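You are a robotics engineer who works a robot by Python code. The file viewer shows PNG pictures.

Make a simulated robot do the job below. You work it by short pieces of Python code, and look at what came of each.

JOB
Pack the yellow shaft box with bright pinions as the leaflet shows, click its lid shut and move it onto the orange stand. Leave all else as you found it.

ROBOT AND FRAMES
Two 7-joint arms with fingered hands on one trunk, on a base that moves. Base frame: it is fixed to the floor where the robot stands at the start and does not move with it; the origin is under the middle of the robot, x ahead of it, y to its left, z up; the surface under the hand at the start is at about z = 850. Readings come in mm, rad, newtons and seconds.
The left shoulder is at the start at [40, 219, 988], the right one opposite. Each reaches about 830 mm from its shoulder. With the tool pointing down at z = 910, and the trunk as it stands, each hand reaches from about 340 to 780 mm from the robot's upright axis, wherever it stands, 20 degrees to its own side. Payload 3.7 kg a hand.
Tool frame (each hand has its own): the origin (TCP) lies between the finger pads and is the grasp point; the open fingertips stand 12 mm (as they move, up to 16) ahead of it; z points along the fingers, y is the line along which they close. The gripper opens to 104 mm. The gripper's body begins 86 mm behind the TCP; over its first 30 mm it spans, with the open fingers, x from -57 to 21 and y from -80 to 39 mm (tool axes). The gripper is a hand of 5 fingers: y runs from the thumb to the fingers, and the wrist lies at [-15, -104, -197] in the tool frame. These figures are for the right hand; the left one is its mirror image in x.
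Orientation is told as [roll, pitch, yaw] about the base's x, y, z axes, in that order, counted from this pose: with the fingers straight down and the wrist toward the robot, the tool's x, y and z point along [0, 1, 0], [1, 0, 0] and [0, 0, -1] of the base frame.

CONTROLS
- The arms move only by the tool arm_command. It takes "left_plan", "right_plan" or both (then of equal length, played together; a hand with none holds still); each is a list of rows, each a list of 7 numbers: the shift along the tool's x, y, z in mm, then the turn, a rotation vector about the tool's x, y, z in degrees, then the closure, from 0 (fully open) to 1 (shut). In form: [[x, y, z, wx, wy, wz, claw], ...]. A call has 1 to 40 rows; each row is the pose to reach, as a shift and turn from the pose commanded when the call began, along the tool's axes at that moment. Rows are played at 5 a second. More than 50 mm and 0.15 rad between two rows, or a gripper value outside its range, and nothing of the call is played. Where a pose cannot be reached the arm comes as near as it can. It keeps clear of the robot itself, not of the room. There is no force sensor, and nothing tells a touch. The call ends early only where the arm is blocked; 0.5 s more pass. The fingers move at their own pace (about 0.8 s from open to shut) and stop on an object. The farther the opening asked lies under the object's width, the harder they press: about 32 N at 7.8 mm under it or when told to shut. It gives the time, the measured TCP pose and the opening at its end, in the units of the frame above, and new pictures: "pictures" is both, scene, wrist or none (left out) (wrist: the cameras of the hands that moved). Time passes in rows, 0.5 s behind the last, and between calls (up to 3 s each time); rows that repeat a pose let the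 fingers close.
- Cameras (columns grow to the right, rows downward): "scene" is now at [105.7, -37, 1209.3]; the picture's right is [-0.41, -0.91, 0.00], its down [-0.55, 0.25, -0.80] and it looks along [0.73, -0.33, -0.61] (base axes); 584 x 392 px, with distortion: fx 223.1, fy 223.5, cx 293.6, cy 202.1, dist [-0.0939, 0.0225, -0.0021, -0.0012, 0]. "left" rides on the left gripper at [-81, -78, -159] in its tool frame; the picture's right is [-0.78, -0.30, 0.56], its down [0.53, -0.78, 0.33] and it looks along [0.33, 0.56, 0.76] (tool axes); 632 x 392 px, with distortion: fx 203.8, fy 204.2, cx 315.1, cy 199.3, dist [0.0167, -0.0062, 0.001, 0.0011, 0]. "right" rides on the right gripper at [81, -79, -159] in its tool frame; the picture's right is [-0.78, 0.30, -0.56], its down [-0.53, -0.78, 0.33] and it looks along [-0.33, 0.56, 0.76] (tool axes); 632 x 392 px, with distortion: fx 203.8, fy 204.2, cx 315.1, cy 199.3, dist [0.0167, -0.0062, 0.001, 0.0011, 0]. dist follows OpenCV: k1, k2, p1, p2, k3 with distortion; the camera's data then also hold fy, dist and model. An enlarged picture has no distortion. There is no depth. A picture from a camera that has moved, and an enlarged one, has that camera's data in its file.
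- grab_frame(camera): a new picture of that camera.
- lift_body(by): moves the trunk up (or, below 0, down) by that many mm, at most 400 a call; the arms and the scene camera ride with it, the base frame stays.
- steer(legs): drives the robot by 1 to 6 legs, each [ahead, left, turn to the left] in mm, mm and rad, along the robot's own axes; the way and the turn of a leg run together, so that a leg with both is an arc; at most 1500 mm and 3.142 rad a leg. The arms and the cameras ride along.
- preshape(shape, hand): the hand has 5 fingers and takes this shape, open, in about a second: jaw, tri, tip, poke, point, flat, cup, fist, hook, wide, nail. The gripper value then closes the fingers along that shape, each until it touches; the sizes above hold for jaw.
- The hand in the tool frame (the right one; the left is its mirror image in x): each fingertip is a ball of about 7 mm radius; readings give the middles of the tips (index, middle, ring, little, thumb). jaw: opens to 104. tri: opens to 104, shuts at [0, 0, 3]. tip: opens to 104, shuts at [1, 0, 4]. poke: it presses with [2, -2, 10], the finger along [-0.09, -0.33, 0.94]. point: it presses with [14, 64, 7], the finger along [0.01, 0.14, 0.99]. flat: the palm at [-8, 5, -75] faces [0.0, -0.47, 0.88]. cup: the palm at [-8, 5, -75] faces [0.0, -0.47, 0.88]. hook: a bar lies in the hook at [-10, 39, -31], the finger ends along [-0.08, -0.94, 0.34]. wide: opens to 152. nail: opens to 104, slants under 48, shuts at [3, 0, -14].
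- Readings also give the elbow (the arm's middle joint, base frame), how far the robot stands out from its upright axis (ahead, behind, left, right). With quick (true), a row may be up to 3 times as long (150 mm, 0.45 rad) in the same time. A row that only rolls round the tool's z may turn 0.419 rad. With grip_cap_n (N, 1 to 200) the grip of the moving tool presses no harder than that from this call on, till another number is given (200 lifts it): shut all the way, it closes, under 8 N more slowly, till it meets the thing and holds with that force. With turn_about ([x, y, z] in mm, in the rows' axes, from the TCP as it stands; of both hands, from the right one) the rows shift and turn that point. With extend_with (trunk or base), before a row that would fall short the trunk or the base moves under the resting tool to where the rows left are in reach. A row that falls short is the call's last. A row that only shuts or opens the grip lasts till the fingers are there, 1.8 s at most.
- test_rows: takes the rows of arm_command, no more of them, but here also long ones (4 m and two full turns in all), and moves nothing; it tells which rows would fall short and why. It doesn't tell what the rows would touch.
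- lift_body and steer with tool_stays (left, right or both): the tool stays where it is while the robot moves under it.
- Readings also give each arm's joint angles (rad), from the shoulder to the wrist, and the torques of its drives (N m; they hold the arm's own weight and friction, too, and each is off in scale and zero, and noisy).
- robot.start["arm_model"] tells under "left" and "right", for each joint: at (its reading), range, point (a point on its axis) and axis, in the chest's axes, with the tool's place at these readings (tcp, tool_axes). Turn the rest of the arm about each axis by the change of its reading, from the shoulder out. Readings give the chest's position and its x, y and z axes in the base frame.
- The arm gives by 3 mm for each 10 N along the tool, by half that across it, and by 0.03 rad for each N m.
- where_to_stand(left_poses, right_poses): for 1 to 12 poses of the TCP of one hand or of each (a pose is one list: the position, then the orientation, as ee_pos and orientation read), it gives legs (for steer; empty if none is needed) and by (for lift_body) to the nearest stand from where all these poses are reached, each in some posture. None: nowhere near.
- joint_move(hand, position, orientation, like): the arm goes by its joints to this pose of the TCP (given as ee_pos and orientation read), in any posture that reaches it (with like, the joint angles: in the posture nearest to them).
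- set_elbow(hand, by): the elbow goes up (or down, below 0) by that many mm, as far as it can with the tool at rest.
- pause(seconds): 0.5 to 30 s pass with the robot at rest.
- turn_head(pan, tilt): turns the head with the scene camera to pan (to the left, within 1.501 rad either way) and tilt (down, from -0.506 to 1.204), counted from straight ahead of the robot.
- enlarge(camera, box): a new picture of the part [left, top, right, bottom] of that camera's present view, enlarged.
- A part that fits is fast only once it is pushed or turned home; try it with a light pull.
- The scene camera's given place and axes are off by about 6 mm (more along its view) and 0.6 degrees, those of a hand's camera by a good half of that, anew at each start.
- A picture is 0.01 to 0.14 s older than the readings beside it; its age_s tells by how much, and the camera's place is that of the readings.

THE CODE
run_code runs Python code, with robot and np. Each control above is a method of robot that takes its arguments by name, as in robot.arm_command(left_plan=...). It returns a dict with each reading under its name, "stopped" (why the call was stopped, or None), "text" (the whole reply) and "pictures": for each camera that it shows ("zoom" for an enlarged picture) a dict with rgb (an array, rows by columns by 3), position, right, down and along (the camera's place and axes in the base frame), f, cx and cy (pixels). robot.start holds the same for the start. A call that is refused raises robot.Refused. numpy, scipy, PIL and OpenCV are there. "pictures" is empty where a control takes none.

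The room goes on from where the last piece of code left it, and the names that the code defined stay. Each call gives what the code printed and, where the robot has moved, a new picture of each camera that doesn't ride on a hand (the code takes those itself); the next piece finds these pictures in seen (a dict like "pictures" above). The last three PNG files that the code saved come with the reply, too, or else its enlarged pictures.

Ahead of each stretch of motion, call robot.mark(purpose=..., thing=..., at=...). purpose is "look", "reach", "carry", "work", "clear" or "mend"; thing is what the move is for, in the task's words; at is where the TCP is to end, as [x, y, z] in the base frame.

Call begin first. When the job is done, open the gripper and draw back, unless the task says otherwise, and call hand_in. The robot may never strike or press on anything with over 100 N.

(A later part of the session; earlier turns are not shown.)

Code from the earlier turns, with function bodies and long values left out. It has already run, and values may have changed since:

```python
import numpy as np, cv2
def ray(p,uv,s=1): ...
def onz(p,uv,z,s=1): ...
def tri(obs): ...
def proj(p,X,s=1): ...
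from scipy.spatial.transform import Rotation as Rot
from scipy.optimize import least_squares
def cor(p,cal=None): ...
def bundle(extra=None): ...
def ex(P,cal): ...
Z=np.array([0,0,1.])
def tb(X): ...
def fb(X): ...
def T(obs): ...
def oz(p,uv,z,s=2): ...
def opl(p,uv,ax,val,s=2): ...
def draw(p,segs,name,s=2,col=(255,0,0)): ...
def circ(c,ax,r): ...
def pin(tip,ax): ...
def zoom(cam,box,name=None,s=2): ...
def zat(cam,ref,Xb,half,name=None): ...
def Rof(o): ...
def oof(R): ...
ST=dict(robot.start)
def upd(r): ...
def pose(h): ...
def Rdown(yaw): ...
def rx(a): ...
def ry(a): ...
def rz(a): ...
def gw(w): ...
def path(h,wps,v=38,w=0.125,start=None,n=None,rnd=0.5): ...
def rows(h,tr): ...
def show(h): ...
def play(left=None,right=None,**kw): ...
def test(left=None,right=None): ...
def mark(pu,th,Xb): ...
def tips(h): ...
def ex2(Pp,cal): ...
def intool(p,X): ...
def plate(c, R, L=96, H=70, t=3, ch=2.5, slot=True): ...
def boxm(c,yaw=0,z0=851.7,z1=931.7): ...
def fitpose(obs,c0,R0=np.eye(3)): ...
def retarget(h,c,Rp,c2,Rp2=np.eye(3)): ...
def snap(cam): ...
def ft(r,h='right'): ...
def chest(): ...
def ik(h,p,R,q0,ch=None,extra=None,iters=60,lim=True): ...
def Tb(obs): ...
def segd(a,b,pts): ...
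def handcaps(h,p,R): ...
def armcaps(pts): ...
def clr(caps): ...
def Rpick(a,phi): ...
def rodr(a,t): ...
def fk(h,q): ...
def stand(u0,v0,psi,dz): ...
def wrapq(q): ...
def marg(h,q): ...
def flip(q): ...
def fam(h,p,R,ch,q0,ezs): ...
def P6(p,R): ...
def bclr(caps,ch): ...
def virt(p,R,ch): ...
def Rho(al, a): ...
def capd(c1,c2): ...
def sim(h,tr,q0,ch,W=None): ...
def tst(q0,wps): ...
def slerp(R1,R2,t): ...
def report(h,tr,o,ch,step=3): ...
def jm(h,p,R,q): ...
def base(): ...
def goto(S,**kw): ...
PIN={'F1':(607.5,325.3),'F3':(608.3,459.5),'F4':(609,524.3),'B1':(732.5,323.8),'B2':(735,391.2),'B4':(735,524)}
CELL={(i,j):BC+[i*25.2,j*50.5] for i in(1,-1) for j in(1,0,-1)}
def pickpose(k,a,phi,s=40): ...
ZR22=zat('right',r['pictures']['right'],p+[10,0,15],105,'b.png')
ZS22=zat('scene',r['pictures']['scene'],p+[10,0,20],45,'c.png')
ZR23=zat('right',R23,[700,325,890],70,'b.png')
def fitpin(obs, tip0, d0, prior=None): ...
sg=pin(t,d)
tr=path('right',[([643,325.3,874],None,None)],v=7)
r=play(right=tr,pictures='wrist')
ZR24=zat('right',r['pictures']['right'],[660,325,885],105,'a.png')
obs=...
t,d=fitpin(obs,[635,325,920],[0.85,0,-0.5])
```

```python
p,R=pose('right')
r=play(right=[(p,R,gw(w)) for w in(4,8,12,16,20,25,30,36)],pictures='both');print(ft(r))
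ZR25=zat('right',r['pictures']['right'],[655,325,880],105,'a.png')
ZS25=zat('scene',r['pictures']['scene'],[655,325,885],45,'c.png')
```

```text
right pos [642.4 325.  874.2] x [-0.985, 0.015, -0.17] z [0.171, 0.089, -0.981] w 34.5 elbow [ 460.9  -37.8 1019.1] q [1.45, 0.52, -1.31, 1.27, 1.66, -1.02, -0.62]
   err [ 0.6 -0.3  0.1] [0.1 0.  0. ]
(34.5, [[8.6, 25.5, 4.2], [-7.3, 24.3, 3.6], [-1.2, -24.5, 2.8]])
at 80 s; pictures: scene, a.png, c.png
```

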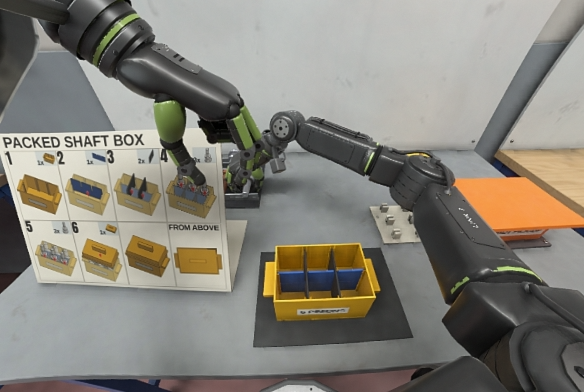

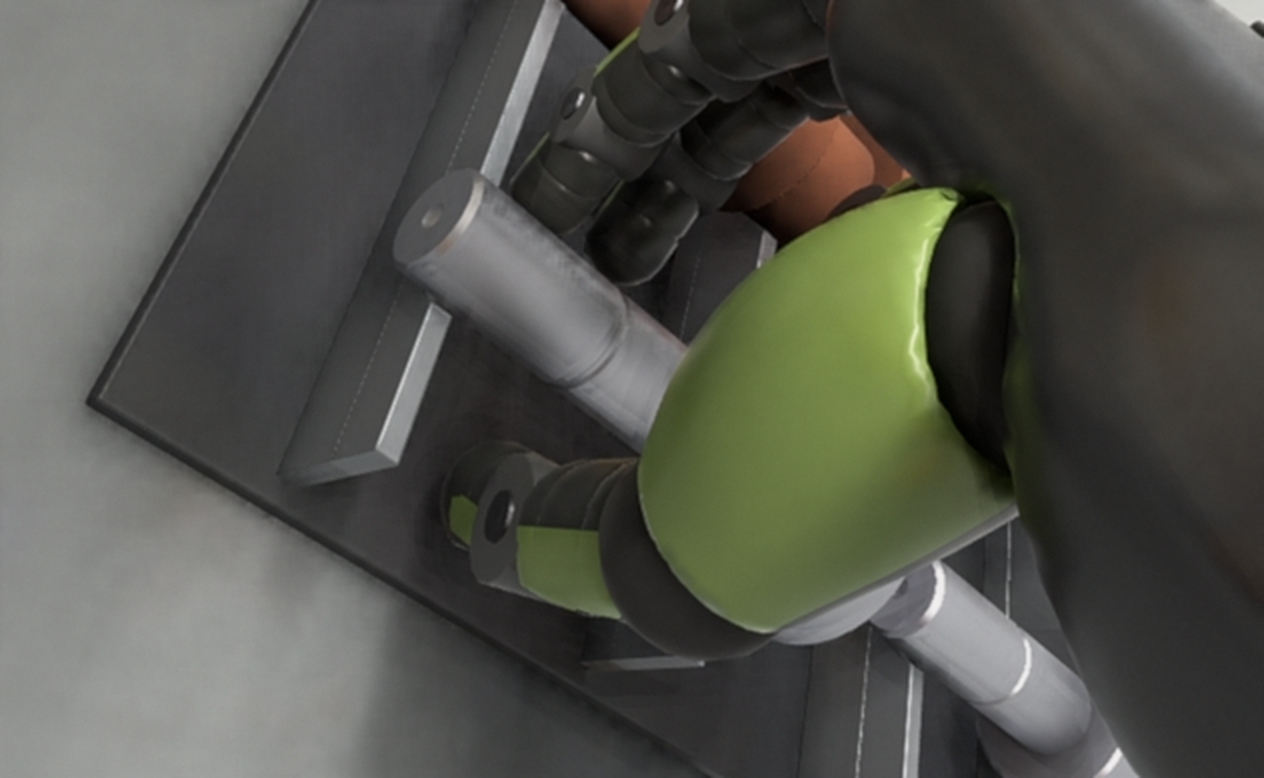

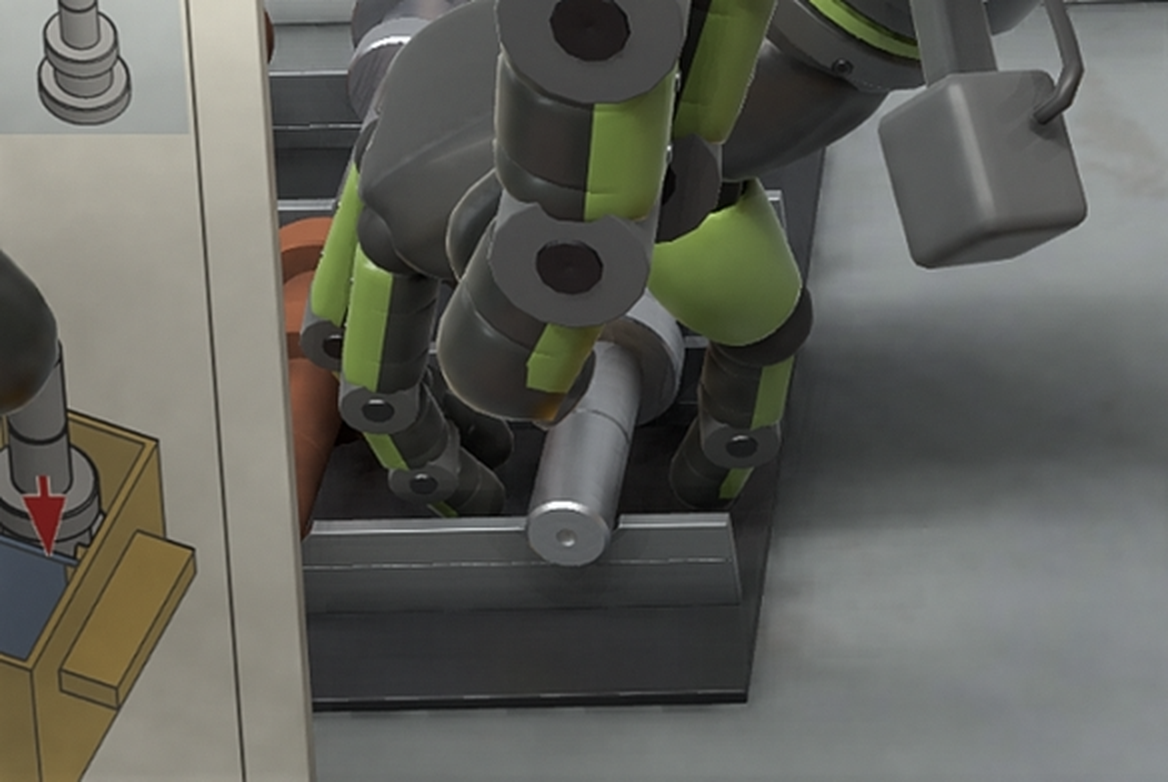

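```python
tipX,e=T([(ZR25,(433,216)),(ZS25,(567,537))]);print(tipX,e)
RAILU={'F':618.4,'B':743.7}
def pickpose(k,a,phi,ds=20,z0=5):
    R=Rpick(a,phi);return np.array([RAILU[k[0]]+ds,PIN[k][1],877.5])-z0*R[:,2],R
pp,Rp_=pickpose('F1',20,3);print(pp)
mark('mend','bright pinion',pp)
tr=path('right',[(pp,Rp_,gw(28))],n=4)
tr+=[(pp,Rp_,1.0)]
r=play(right=tr,pictures='both',grip_cap_n=10); print(ft(r))
ZR26=zat('right',r['pictures']['right'],[650,325,880],105,'a.png')
ZS26=zat('scene',r['pictures']['scene'],[650,325,885],45,'c.png')
```

```text
[613.4 325.  876.1] [0.5, 0.5]
[636.7 325.1 882.2]
right pos [636.8 324.4 880. ] x [-0.94, 0.023, -0.341] z [0.342, 0.049, -0.938] w 12.8 elbow [ 458.9  -53.2 1031.7] q [1.5, 0.58, -1.4, 1.46, 1.46, -0.93, -0.46]
   err [ 0.1 -0.7 -2.2] [ 0.1  0.  -0.3]
(12.8, [[9.0, 12.8, 3.9], [-8.9, 13.7, 3.7], [-0.7, -13.2, 3.6]])
at 82 s; pictures: scene, a.png, c.png
```

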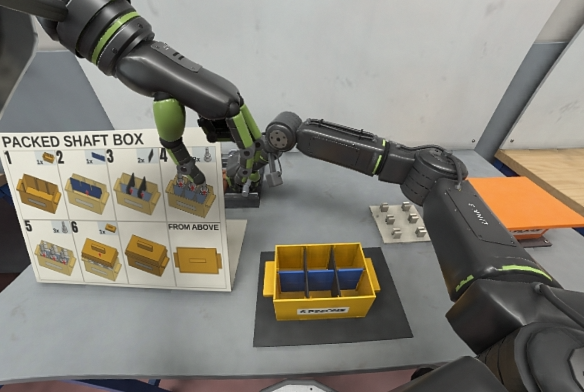

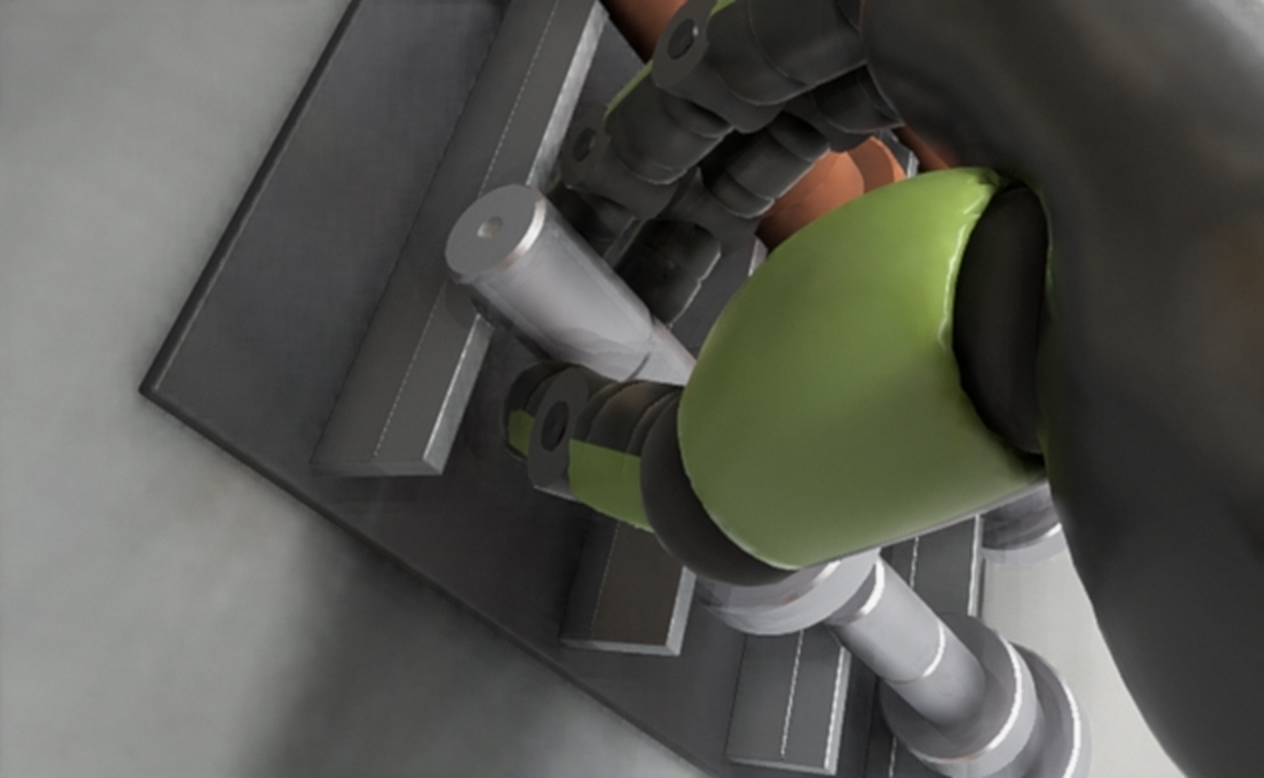

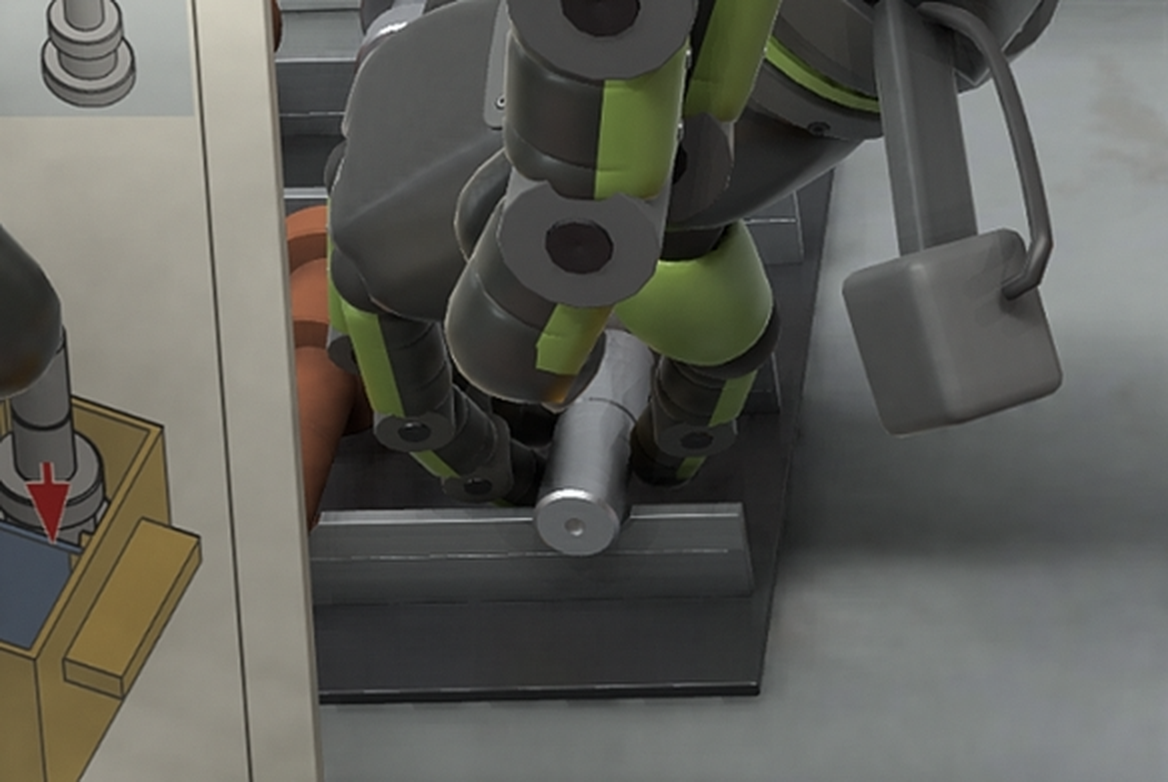

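```python
mark('carry','bright pinion',[*CELL[(1,1)],935])
p,R=pose('right')
r=play(right=path('right',[([638,325,893],None,None),([649,325,909],None,None)],v=7),pictures='both'); print(ft(r))
ZR27=zat('right',r['pictures']['right'],[665,325,895],105,'a.png')
ZS27=zat('scene',r['pictures']['scene'],[660,325,900],45,'c.png')
```

```text
right pos [649.1 324.9 911.1] x [-0.94, 0.023, -0.34] z [0.34, 0.048, -0.939] w 11.7 elbow [ 460.8  -45.9 1042.2] q [1.54, 0.55, -1.36, 1.39, 1.51, -0.99, -0.51]
   err [ 0.1 -0.1  2.1] [-0.1  0.1  0. ]
(11.7, [[9.0, 12.8, 3.9], [-8.7, 12.9, 4.0], [-0.3, -12.3, 3.4]])
at 84 s; pictures: scene, a.png, c.png
```

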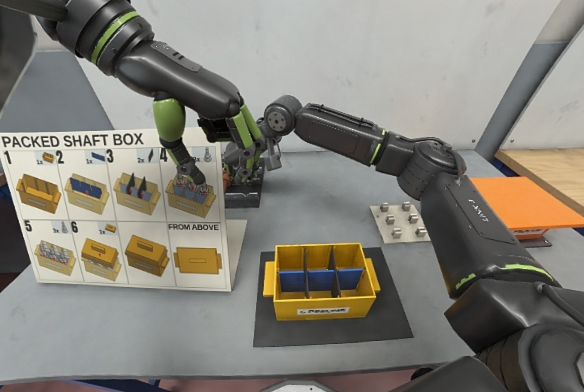

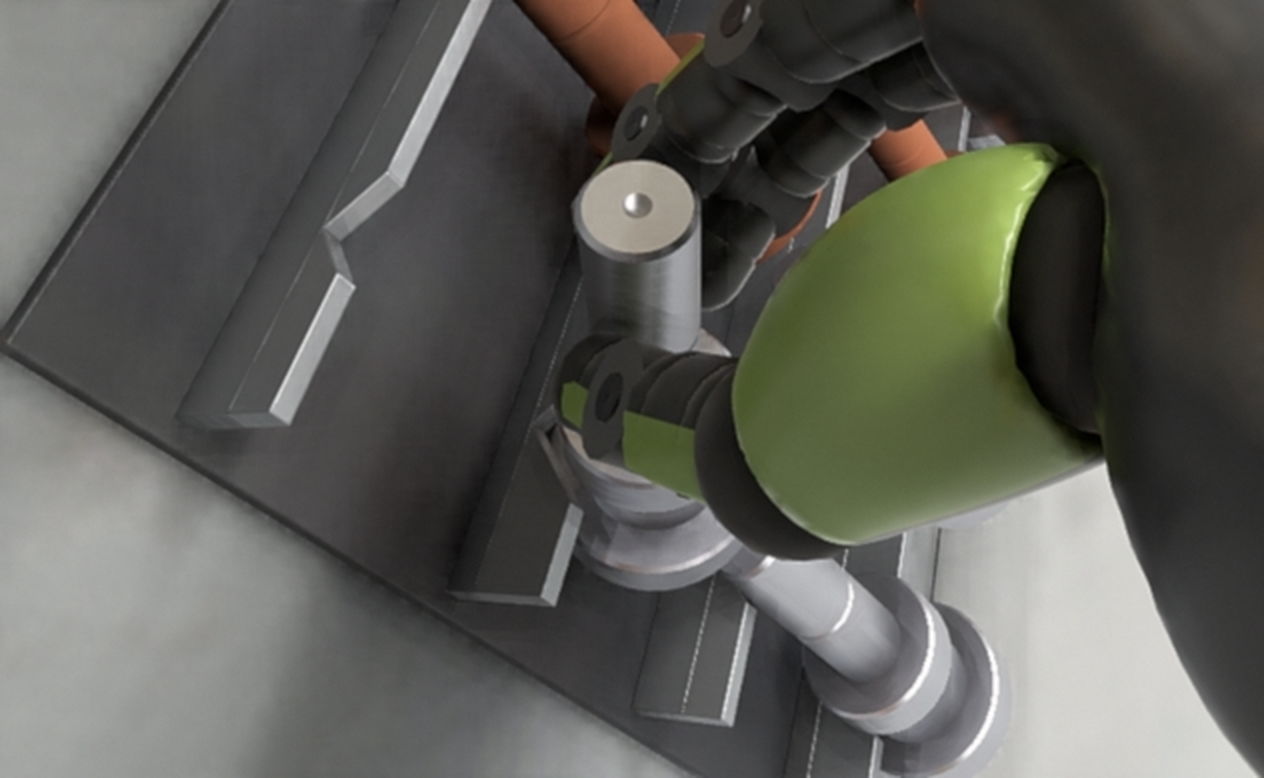

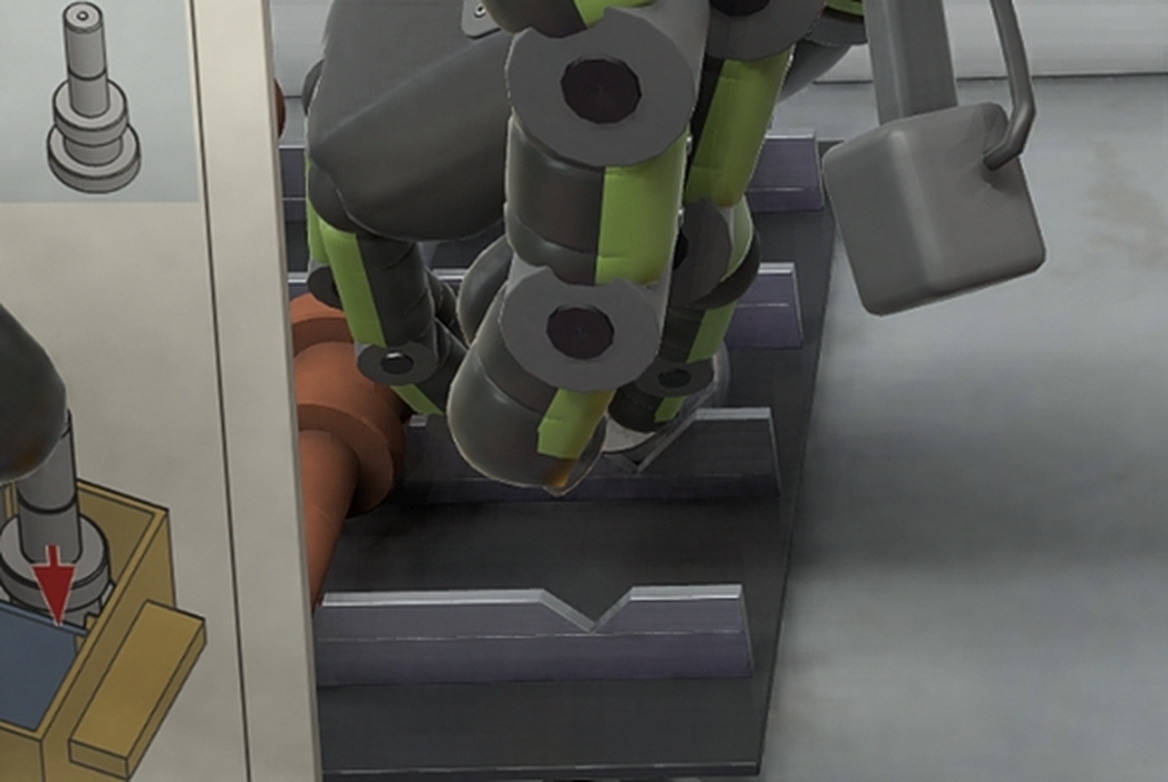

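```python
obs=[(ZR27,(0,0),[(637,204)]),(ZR27,(0.8,8.5),[(574,210),(590,247),(637,263),(680,248),(700,210),(640,160)]),(ZR27,(97,20),[(580,550),(620,583),(660,591),(710,575)]),(ZR27,(87,20),[(600,555),(650,572),(700,560)]),(ZR27,(69,16.5),[(600,508),(650,529),(690,516)])]
t,d=fitpin(obs,[630,325,920],[0.85,0,-0.5]);print(intool(None,t))
r=play(right=path('right',[([666,325,921],None,None),([683,325,930],None,None),([696,325,945],None,None),([700,325,985],None,None)],v=9),pictures='both'); print(ft(r))
ZR28=zat('right',r['pictures']['right'],[700,325,945],115,'a.png')
ZS28=zat('scene',r['pictures']['scene'],[700,325,945],45,'c.png')
```

```text
tip [622.8 321.8 925.4] dir [0.853, -0.005, -0.521] bottom [705.6 321.3 874.9] rms 3.9
[ 19.8  -2.5 -22.5]
right pos [700.8 327.2 984.8] x [-0.939, 0.022, -0.343] z [0.344, 0.046, -0.938] w 11.1 elbow [ 463.8   -2.6 1082. ] q [1.68, 0.41, -1.31, 1.02, 1.66, -1.13, -0.75]
   err [ 0.8  2.2 -0.2] [-0.1 -0.2 -0. ]
(11.1, [[8.5, 11.4, 3.4], [-8.5, 14.5, 3.3], [-0.4, -12.1, 2.5]])
at 87 s; pictures: scene, a.png, c.png
```

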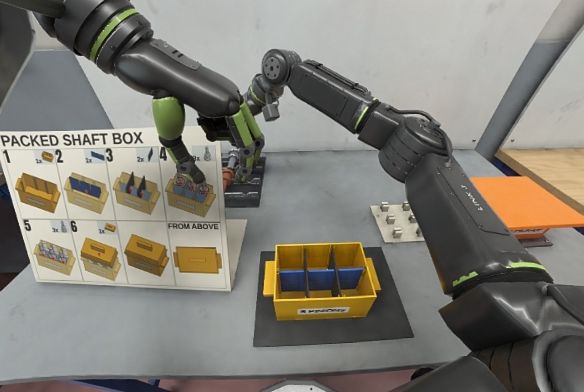

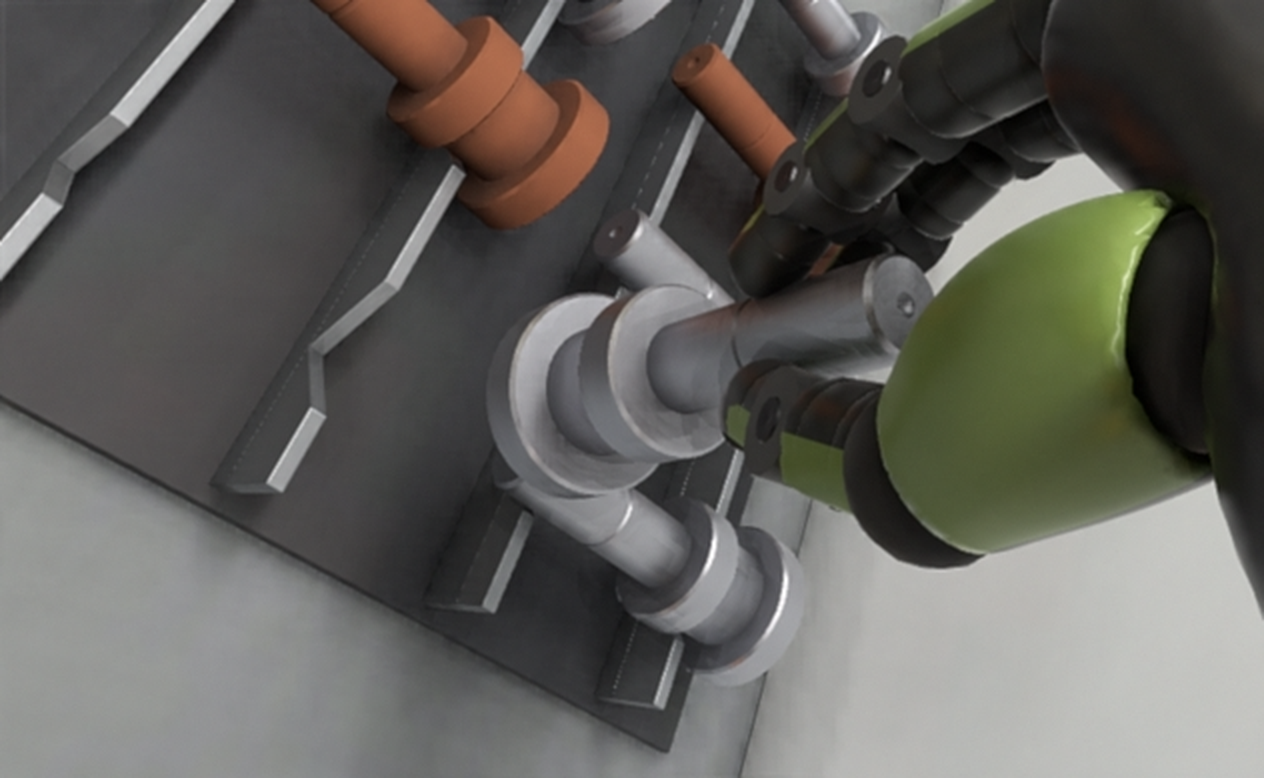

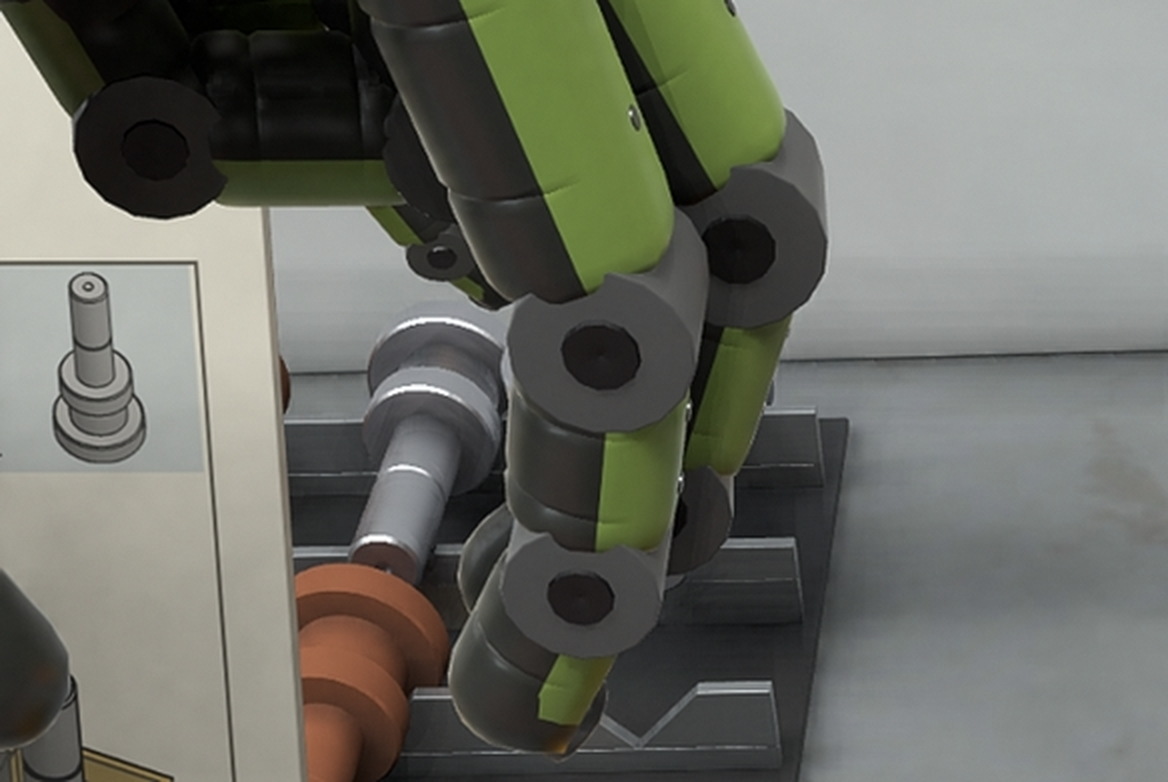

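```python
obs=[(ZR28,(0,0),[(905,305)]),(ZR28,(0.8,8.5),[(865,300),(872,265),(895,254),(925,280),(880,345)]),(ZR28,(97,20),[(487,400),(495,360),(520,325),(497,445),(530,485)]),(ZR28,(87,20),[(509,400),(525,335),(560,303),(600,294),(530,460),(580,495),(620,490),(655,465)]),(ZR28,(69,16.5),[(581,370),(590,330),(595,425),(630,457)]),(ZR28,(59.5,16.5),[(607,360),(625,308),(670,286),(715,298),(625,425),(675,460),(715,450)])]
t,d=fitpin(obs,[700,325,1005],[0.1,0,-1]);print('in tool',intool(None,t),np.round(pose('right')[1].T@d,2))
draw(ZR28,pin(t,d),'a.png',col=(0,255,0))
```

```text
tip [ 694.3  326.5 1008.7] dir [0.213, 0.004, -0.977] bottom [715.  326.9 913.9] rms 2.6
in tool [ -2.1   0.5 -24.7] [ 0.1 -0.   1. ]
at 87 s; pictures: a.png
```

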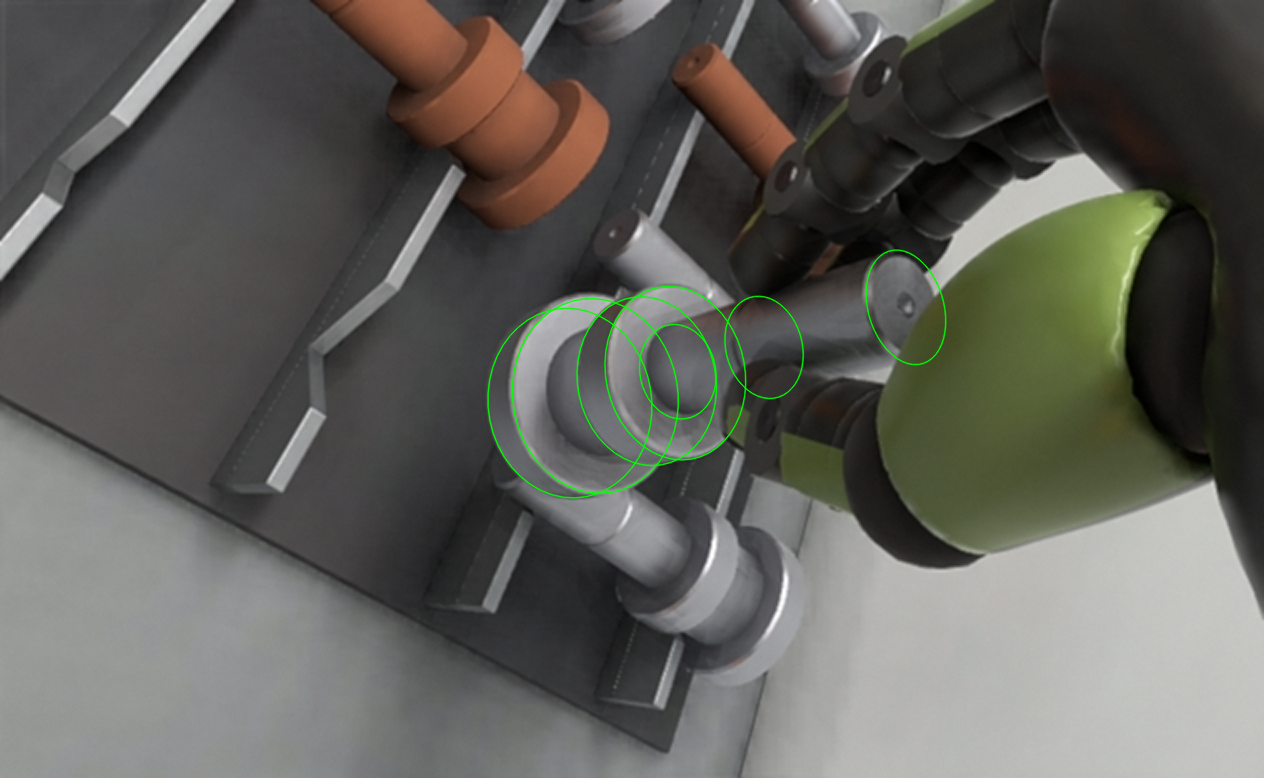

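```python
def inhand(t,d,h='right'):
    p,R=pose(h);return R.T@(t-p),R.T@d,R
def upright(ih,dyaw,xy,zbot):
    tt,dt,R=ih;d=R@dt;ax=np.cross(d,-Z);s_=np.linalg.norm(ax)
    R2=rz(dyaw)@(Rot.from_rotvec(ax/(s_+1e-9)*np.arcsin(s_)).as_matrix())@R
    return np.array([xy[0],xy[1],zbot])-R2@(tt+97*dt),R2
IH=inhand(t,d);ch=chest()
for dy in(30,45):
  for k in[(1,1),(1,-1),(-1,1),(-1,-1)]:
    pc,Rc=upright(IH,dy,CELL[k],945)
    tr=path('right',[([680,250,1015],None,None),([480,CELL[k][1]-10,1035],Rc,None),(pc+[0,0,15],None,None),(pc-[0,0,83],None,None)])
    o=sim('right',tr,ST['right_joint angles'],ch);print(dy,k,'minmarg %.2f'%min(marg('right',q) for q,_,_ in o));report('right',tr[-4::3],o[-4::3],ch,1)
```

```text
30 (1, 1) minmarg 0.25
0 [373.0, 204.0, 1011.0] [1.7, 0.9, -1.1, 2.1, 2.1, -1.3, -0.5] m0.37 el [415.0, -166.0, 1078.0] leaf 93 body 115 
1 [373.0, 204.0, 934.0] [1.5, 1.0, -1.2, 2.3, 2.0, -1.2, -0.5] m0.25 el [406.0, -182.0, 1045.0] leaf 72 body 109 
30 (1, -1) minmarg 0.19
0 [373.0, 103.0, 1013.0] [1.7, 1.3, -1.0, 2.2, 2.3, -1.4, -0.7] m0.31 el [342.0, -248.0, 1065.0] leaf 180 body 134 
1 [373.0, 103.0, 934.0] [1.5, 1.4, -1.2, 2.3, 2.2, -1.3, -0.9] m0.19 el [317.0, -266.0, 1048.0] leaf 166 body 135 
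30 (-1, 1) minmarg 0.09
0 [323.0, 204.0, 1013.0] [1.7, 0.9, -1.1, 2.3, 2.2, -1.2, -0.3] m0.22 el [414.0, -166.0, 1089.0] leaf 126 body 71 
1 [323.0, 204.0, 934.0] [1.6, 1.0, -1.2, 2.4, 2.0, -1.1, -0.4] m0.09 el [406.0, -182.0, 1053.0] leaf 96 body 63 
30 (-1, -1) minmarg 0.02
0 [323.0, 103.0, 1010.0] [1.7, 1.4, -1.0, 2.4, 2.4, -1.4, -0.6] m0.15 el [326.0, -259.0, 1067.0] leaf 200 body 84 
1 [323.0, 103.0, 934.0] [1.5, 1.5, -1.1, 2.5, 2.2, -1.2, -0.8] m0.02 el [298.0, -277.0, 1051.0] leaf 182 body 85 
45 (1, 1) minmarg 0.36
0 [373.0, 204.0, 1012.0] [1.7, 0.9, -1.1, 2.0, 2.3, -1.4, -0.7] m0.47 el [427.0, -147.0, 1071.0] leaf 95 body 148 
1 [373.0, 204.0, 934.0] [1.5, 0.9, -1.2, 2.2, 2.1, -1.3, -0.8] m0.36 el [419.0, -164.0, 1036.0] leaf 72 body 144 
45 (1, -1) minmarg 0.26
0 [373.0, 103.0, 1013.0] [1.6, 1.2, -1.0, 2.1, 2.4, -1.5, -0.9] m0.40 el [363.0, -230.0, 1063.0] leaf 180 body 128 
1 [373.0, 103.0, 934.0] [1.5, 1.3, -1.1, 2.2, 2.3, -1.4, -1.1] m0.29 el [342.0, -249.0, 1042.0] leaf 166 body 128 
45 (-1, 1) minmarg 0.19
0 [322.0, 204.0, 1013.0] [1.7, 0.9, -1.1, 2.2, 2.3, -1.3, -0.6] m0.31 el [425.0, -149.0, 1080.0] leaf 131 body 103 
1 [322.0, 204.0, 934.0] [1.5, 1.0, -1.2, 2.3, 2.1, -1.2, -0.7] m0.19 el [418.0, -166.0, 1043.0] leaf 99 body 96 
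45 (-1, -1) minmarg 0.11
0 [322.0, 103.0, 1010.0] [1.7, 1.3, -1.0, 2.3, 2.5, -1.5, -0.8] m0.23 el [349.0, -242.0, 1065.0] leaf 200 body 77 
1 [322.0, 103.0, 934.0] [1.5, 1.4, -1.1, 2.4, 2.3, -1.3, -1.0] m0.11 el [325.0, -261.0, 1047.0] leaf 181 body 78
at 87 s; pictures: none, as the robot has not moved
```

```python
pc,Rc=upright(IH,45,CELL[(1,1)],939)
mark('carry','bright pinion',pc-[0,0,78])
trR=path('right',[([685,240,1015],None,None),([490,195,1035],Rc,None),(pc+[5,0,18],None,None),(pc,None,None)],v=34)
trL=path('left',[([270,500,1090],Rdown(-55),None)])
oR=sim('right',trR,ST['right_joint angles'],ch);oL=sim('left',trL,ST['left_joint angles'],ch)
print(len(trR),len(trL),min(capd(handcaps('right',*trR[i][:2])+armcaps(oR[i][2]),handcaps('left',*trL[min(i,len(trL)-1)][:2])) for i in range(len(trR))),min(marg('left',q) for q,_,_ in oL),min(clr(handcaps('right',*a[:2])) for a in trR))
r=play(left=trL,right=trR,pictures='both');print(ft(r))
ZR29=zat('right',r['pictures']['right'],[*CELL[(1,1)],960],125,'a.png')
ZS29=zat('scene',r['pictures']['scene'],[360,180,965],65,'c.png')
```

```text
15 8 125.87819840913494 0.26412113289081507 62.04186509340104
left pos [ 271.1  500.6 1090.1] x [0.819, 0.574, -0.006] z [-0.003, -0.006, -1.0] w 36.9 elbow [  80.1  725.2 1070.7] q [1.6, 1.04, -0.67, 1.97, 2.15, -1.75, -0.09]
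   err [1.1 0.6 0.1] [-0.3  0.2  0. ]
right pos [ 371.4  201.9 1011.6] x [-0.712, -0.689, -0.133] z [0.064, 0.126, -0.99] w 12.2 elbow [ 428.4 -149.4 1072.3] q [1.63, 0.88, -1.07, 2.05, 2.26, -1.43, -0.74]
   err [-1.4 -2.1  0.3] [-0.   0.1  0.3]
(12.2, [[8.2, 10.8, 3.0], [-8.4, 13.3, 4.2], [0.9, -13.0, 2.7]])
at 91 s; pictures: scene, a.png, c.png
```

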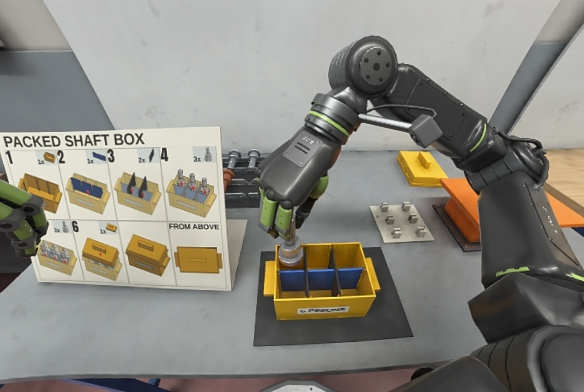

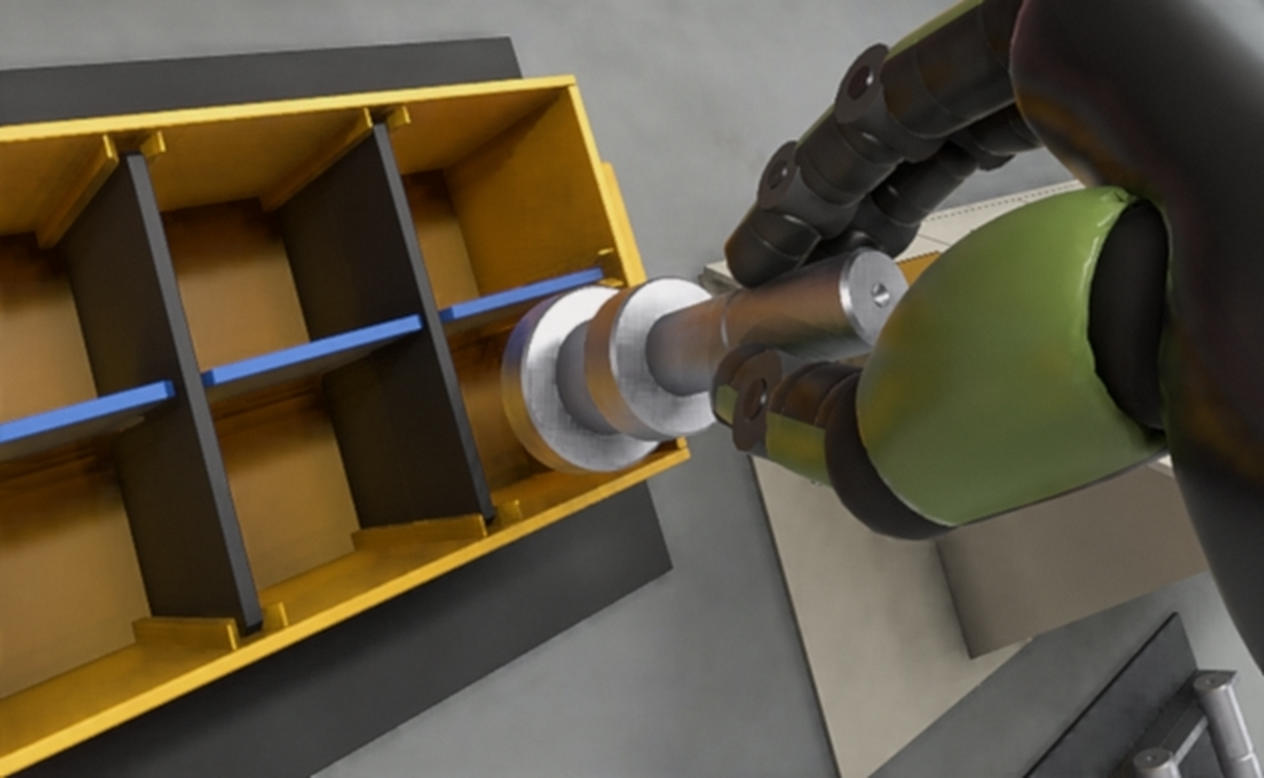

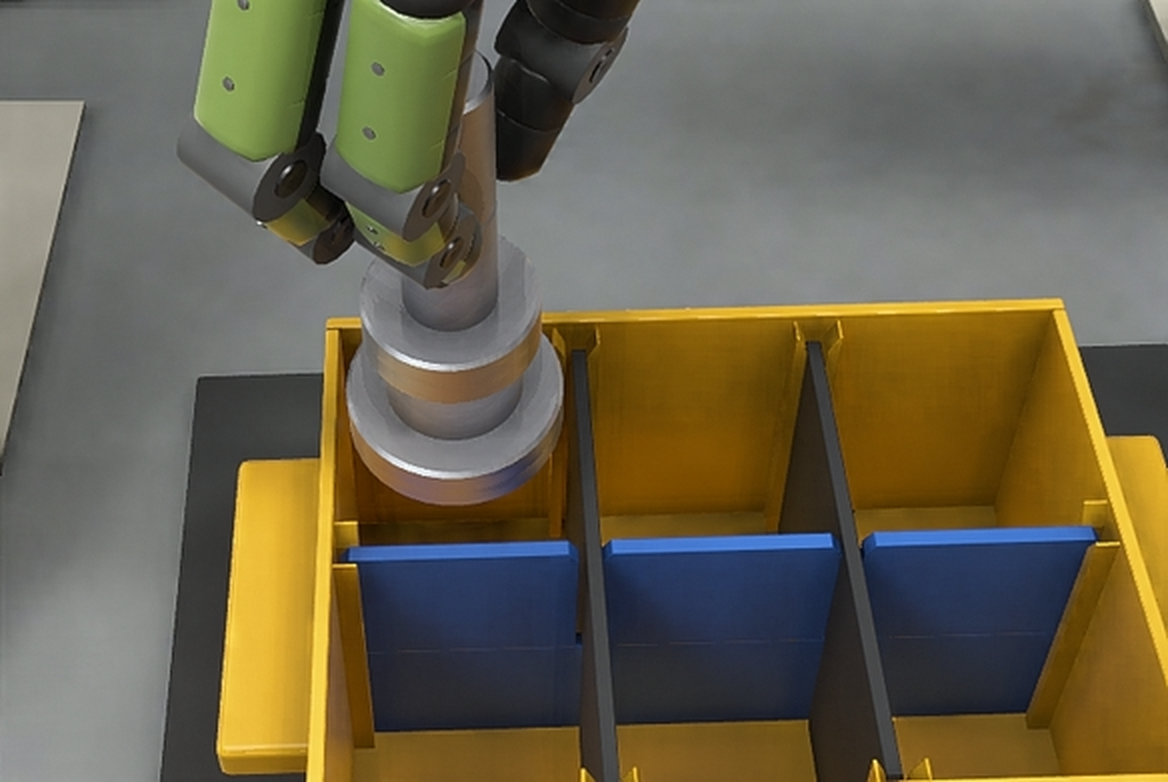

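```python
obs=[(ZR29,(0,0),[(881,294)]),(ZR29,(97,20),[(502,380),(510,340),(515,430),(550,465),(600,473)]),(ZR29,(87,20),[(521,380),(540,320),(580,289),(545,440),(640,458)]),(ZR29,(69,16.5),[(585,360),(595,400),(620,430)]),(ZR29,(59.5,16.5),[(609,360),(630,295),(665,279),(630,412),(680,436)]),
(ZS29,(97,20),[(455,505),(400,492),(520,485),(352,440)]),(ZS29,(87,20),[(346,395),(563,385),(450,476),(390,460),(530,447)]),(ZS29,(59.5,16.5),[(360,300),(541,295),(450,369),(400,357),(510,350)]),(ZS29,(69,16.5),[(450,403),(400,390),(510,383)])]
t,d=fitpin(obs,[372,202,1035],[0,0,-1]);print('in tool',intool(None,t))
print('box',T([(ZR29,(689,459)),(ZS29,(327,319))]),oz(ZR29,(573,75),931.9),oz(ZS29,(1061,298),931.9),CELL[(1,1)])
```

```text
tip [ 372.2  205.3 1032.3] dir [0.002, -0.016, -1.0] bottom [372.4 203.8 935.4] rms 3.3
in tool [ -5.7   2.8 -20.1]
box (array([400.3, 230.8, 931.3]), [0.3, 0.3]) [296.1 230.6 931.9] [399.7  75.  931.9] [372.3 202.7]
at 91 s; pictures: none, as the robot has not moved
```

```python
p,R=pose('right')
r=play(right=path('right',[([p[0]+0.5,p[1]-0.3,933],None,None)],v=15),pictures='both');print(ft(r),r['right_joint torques'])
ZR30=zat('right',r['pictures']['right'],[*CELL[(1,1)],925],125,'a.png')
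ZS30=zat('scene',r['pictures']['scene'],[360,180,925],65,'c.png')
```

```text
right pos [371.8 200.2 932.6] x [-0.711, -0.69, -0.133] z [0.063, 0.126, -0.99] w 12.4 elbow [ 417.3 -166.4 1035.3] q [1.47, 0.95, -1.15, 2.15, 2.11, -1.31, -0.83]
   err [-0.1 -1.4 -0.4] [-0.   0.   0.1]
(12.4, [[8.2, 10.8, 3.0], [-8.6, 12.8, 2.8], [0.0, -13.1, 3.6]]) [14.54, 2.02, 7.7, -0.11, 0.71, 1.0, -0.11]
at 93 s; pictures: scene, a.png, c.png
```

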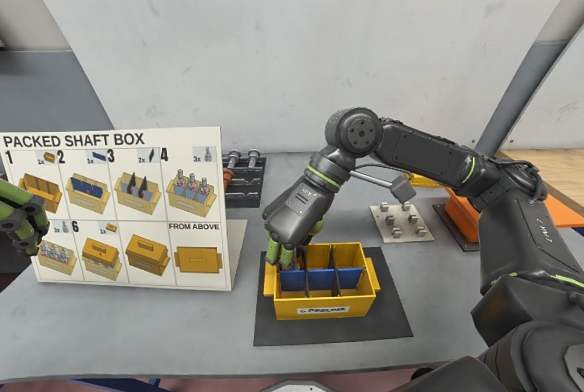

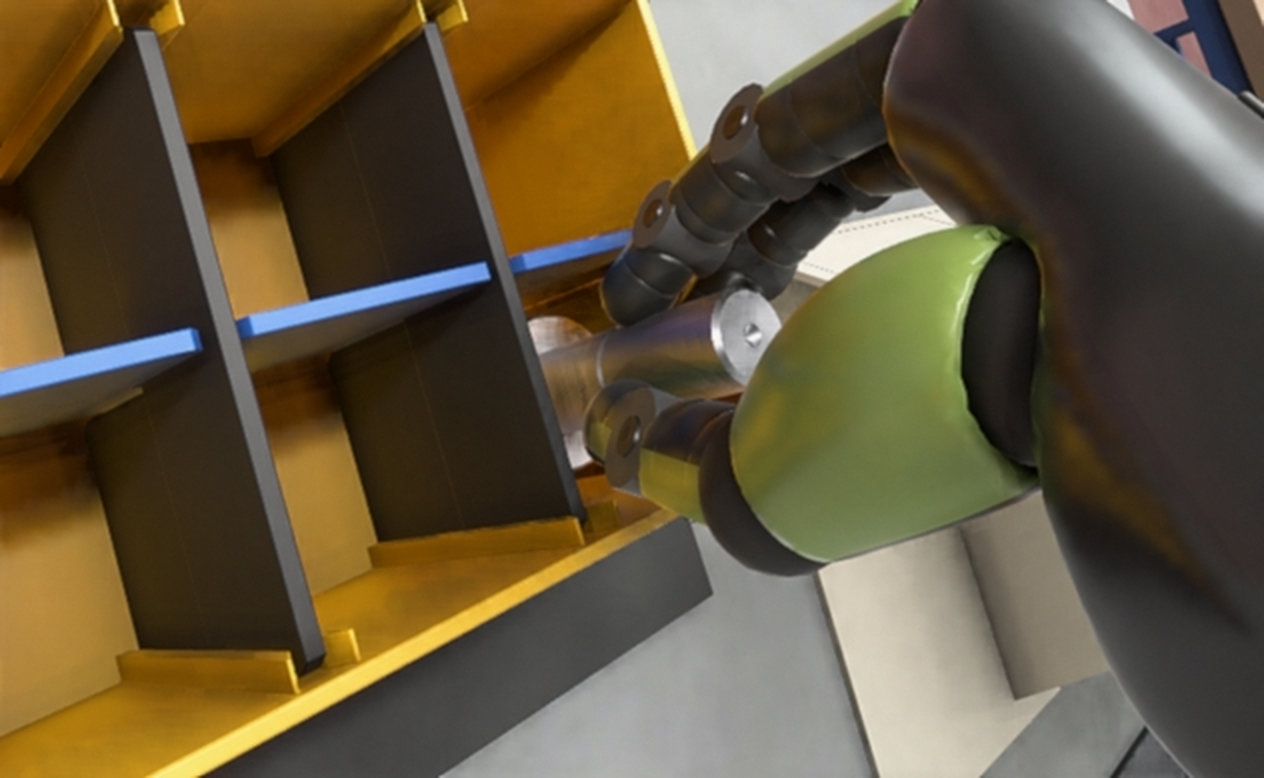

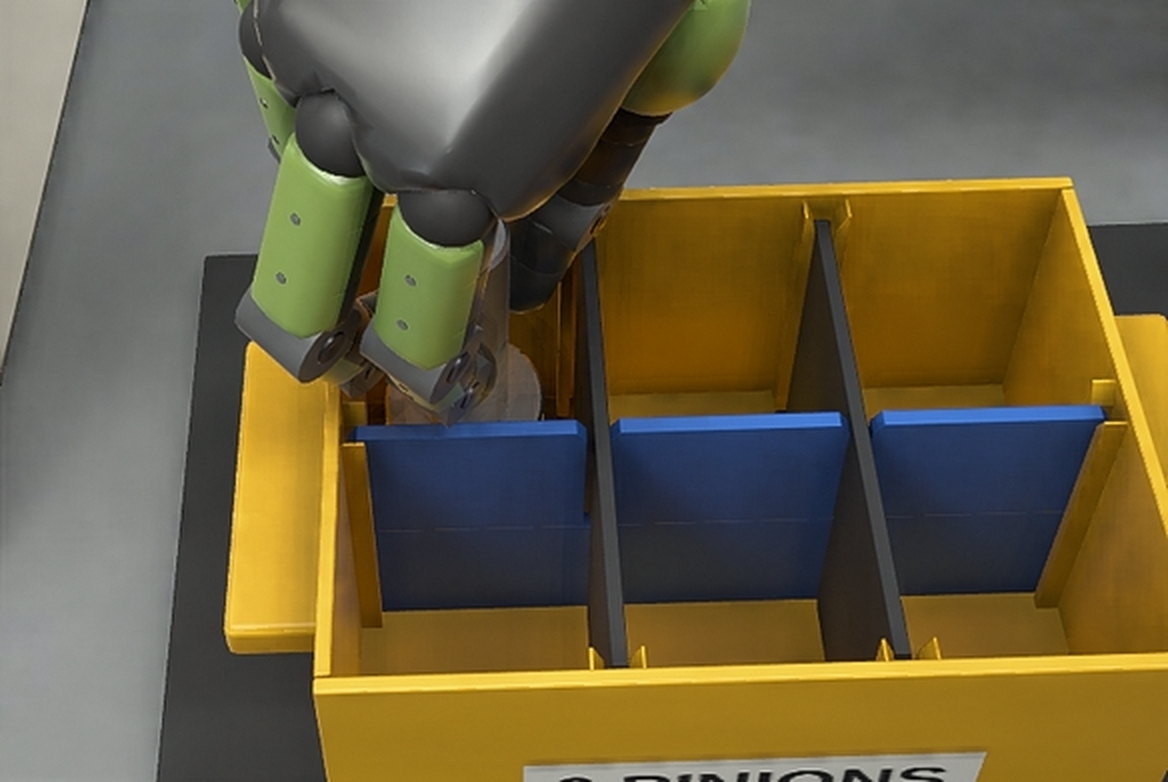

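```python
def pickpose(k,a,phi,ds=19,z0=3.6):
    R=Rpick(a,phi);return np.array([RAILU[k[0]]+ds,PIN[k][1],877.0])-z0*R[:,2],R
ARC={'F':[(1,13),(12,29),(29,41),(46,50),(57,65),(60,104)],'B':[(1,13),(12,29),(28,41),(40,55),(42,104)]}
def approach(k,a,phi,start=None):
    pp,R=pickpose(k,a,phi);um=pp[0]+(8 if k[0]=='F' else -15)
    w=[([540,190,1000],slerp(start[1] if start else pose('right')[1],R,0.7),gw(32)),([um,265,950],R,None)]
    if PIN[k][1]>360: w+=[([um,pp[1]-25,932],None,None)]
    w+=[(pp-30*R[:,2],None,None)]
    return w,pp,R
def arc(k,pp): return [(pp+[du,0,dz],None,None) for du,dz in ARC[k[0]]]
def cyc(k,a,phi,cell,ch,q,start):
    w,pp,R=approach(k,a,phi,start)
    tr=path('right',w+[(pp,None,None)],start=start); n1=len(tr)
    tr+=path('right',arc(k,pp),start=tr[-1],v=20); n2=len(tr)
    Rc=rz(45)@Rpick(8,0);top=tr[-1][0]
    tr+=path('right',[([top[0]-20,245,1000],None,None),([490,CELL[cell][1],1045],Rc,None),([*CELL[cell],1040],None,None),([*CELL[cell],933],None,None),([*CELL[cell],975],None,None)],start=tr[-1])
    o=sim('right',tr,q,ch)
    lf=[min(clr(armcaps(pts)),clr(handcaps('right',p,R_))) for (p,R_,g),(q_,e,pts) in zip(tr,o)]
    qs_=np.array([x[0] for x in o]);el=np.array([x[2][3] for x in o])
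    print('  ',k,a,phi,'leaf %d@%d(%d,%d)'%(min(lf),np.argmin(lf),n1,n2),'err %.3f'%max(x[1] for x in o),'q4 %.2f-%.2f q2max %.2f q5max %.2f'%(qs_[:,3].min(),qs_[:,3].max(),qs_[:,1].max(),qs_[:,4].max()),'elz %d-%d'%(el[:,2].min(),el[:,2].max()),'endq',np.round(qs_[-1],1).tolist(),'body %d'%min(bclr(handcaps('right',p,R_),ch) for p,R_,g in tr[-8:]))
    return o[-1][0],tr[-1]
PLAN=[('B1',28,5,(1,0)),('B2',28,8,(1,-1)),('B4',32,12,(-1,1)),('F3',18,10,(-1,0)),('F4',14,14,(-1,-1))]
for S_ in[(40,280,29),(35,310,33)]:
    ch_=stand(*S_,57);print(S_)
    st=(np.array([372,201,975.]),pose('right')[1],0.7);q,e,_=ik('right',st[0],st[1],ST['right_joint angles'],ch_,extra=1055)
    for k,a,phi,cell in PLAN: q,st=cyc(k,a,phi,cell,ch_,q,st)
```

```text
(40, 280, 29)
   B1 28 5 leaf 38@22(15,23) err 0.000 q4 0.93-2.33 q2max 1.70 q5max 2.54 elz 1017-1067 endq [1.7, 1.6, -1.1, 2.3, 2.5, -1.6, -1.1] body 128
   B2 28 8 leaf 38@24(17,25) err 0.000 q4 0.82-2.29 q2max 1.86 q5max 2.59 elz 1018-1069 endq [1.7, 1.8, -1.2, 2.2, 2.5, -1.7, -1.2] body 156
   B4 32 12 leaf 14@28(21,29) err 0.000 q4 0.39-2.51 q2max 1.79 q5max 2.55 elz 1023-1080 endq [1.7, 1.5, -1.1, 2.5, 2.4, -1.4, -0.8] body 65
   F3 18 10 leaf 10@15(18,27) err 0.000 q4 1.18-2.50 q2max 1.77 q5max 2.64 elz 1033-1075 endq [1.8, 1.7, -1.1, 2.4, 2.5, -1.5, -1.0] body 85
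   F4 14 14 leaf -4@18(19,28) err 0.000 q4 0.93-2.45 q2max 1.96 q5max 2.69 elz 1025-1079 endq [1.8, 1.9, -1.2, 2.4, 2.6, -1.7, -1.1] body 122
(35, 310, 33)
   B1 28 5 leaf 38@22(15,23) err 0.000 q4 1.02-2.33 q2max 1.91 q5max 2.59 elz 1014-1060 endq [1.7, 1.9, -1.1, 2.3, 2.5, -1.6, -1.2] body 152
   B2 28 8 leaf 38@24(17,25) err 0.000 q4 0.96-2.26 q2max 2.04 q5max 2.62 elz 1021-1065 endq [1.8, 2.0, -1.2, 2.2, 2.5, -1.8, -1.3] body 187
   B4 32 12 leaf 41@28(21,29) err 0.000 q4 0.74-2.53 q2max 1.96 q5max 2.62 elz 1027-1077 endq [1.9, 1.7, -1.2, 2.5, 2.5, -1.5, -0.9] body 81
   F3 18 10 leaf 10@15(18,27) err 0.000 q4 1.31-2.48 q2max 1.99 q5max 2.69 elz 1009-1082 endq [2.0, 1.9, -1.3, 2.4, 2.6, -1.7, -1.0] body 116
   F4 14 14 leaf -4@18(19,28) err 0.000 q4 1.12-2.41 q2max 2.13 q5max 2.73 elz 975-1091 endq [2.1, 2.1, -1.3, 2.4, 2.6, -1.9, -1.1] body 159
at 93 s; pictures: none, as the robot has not moved
```

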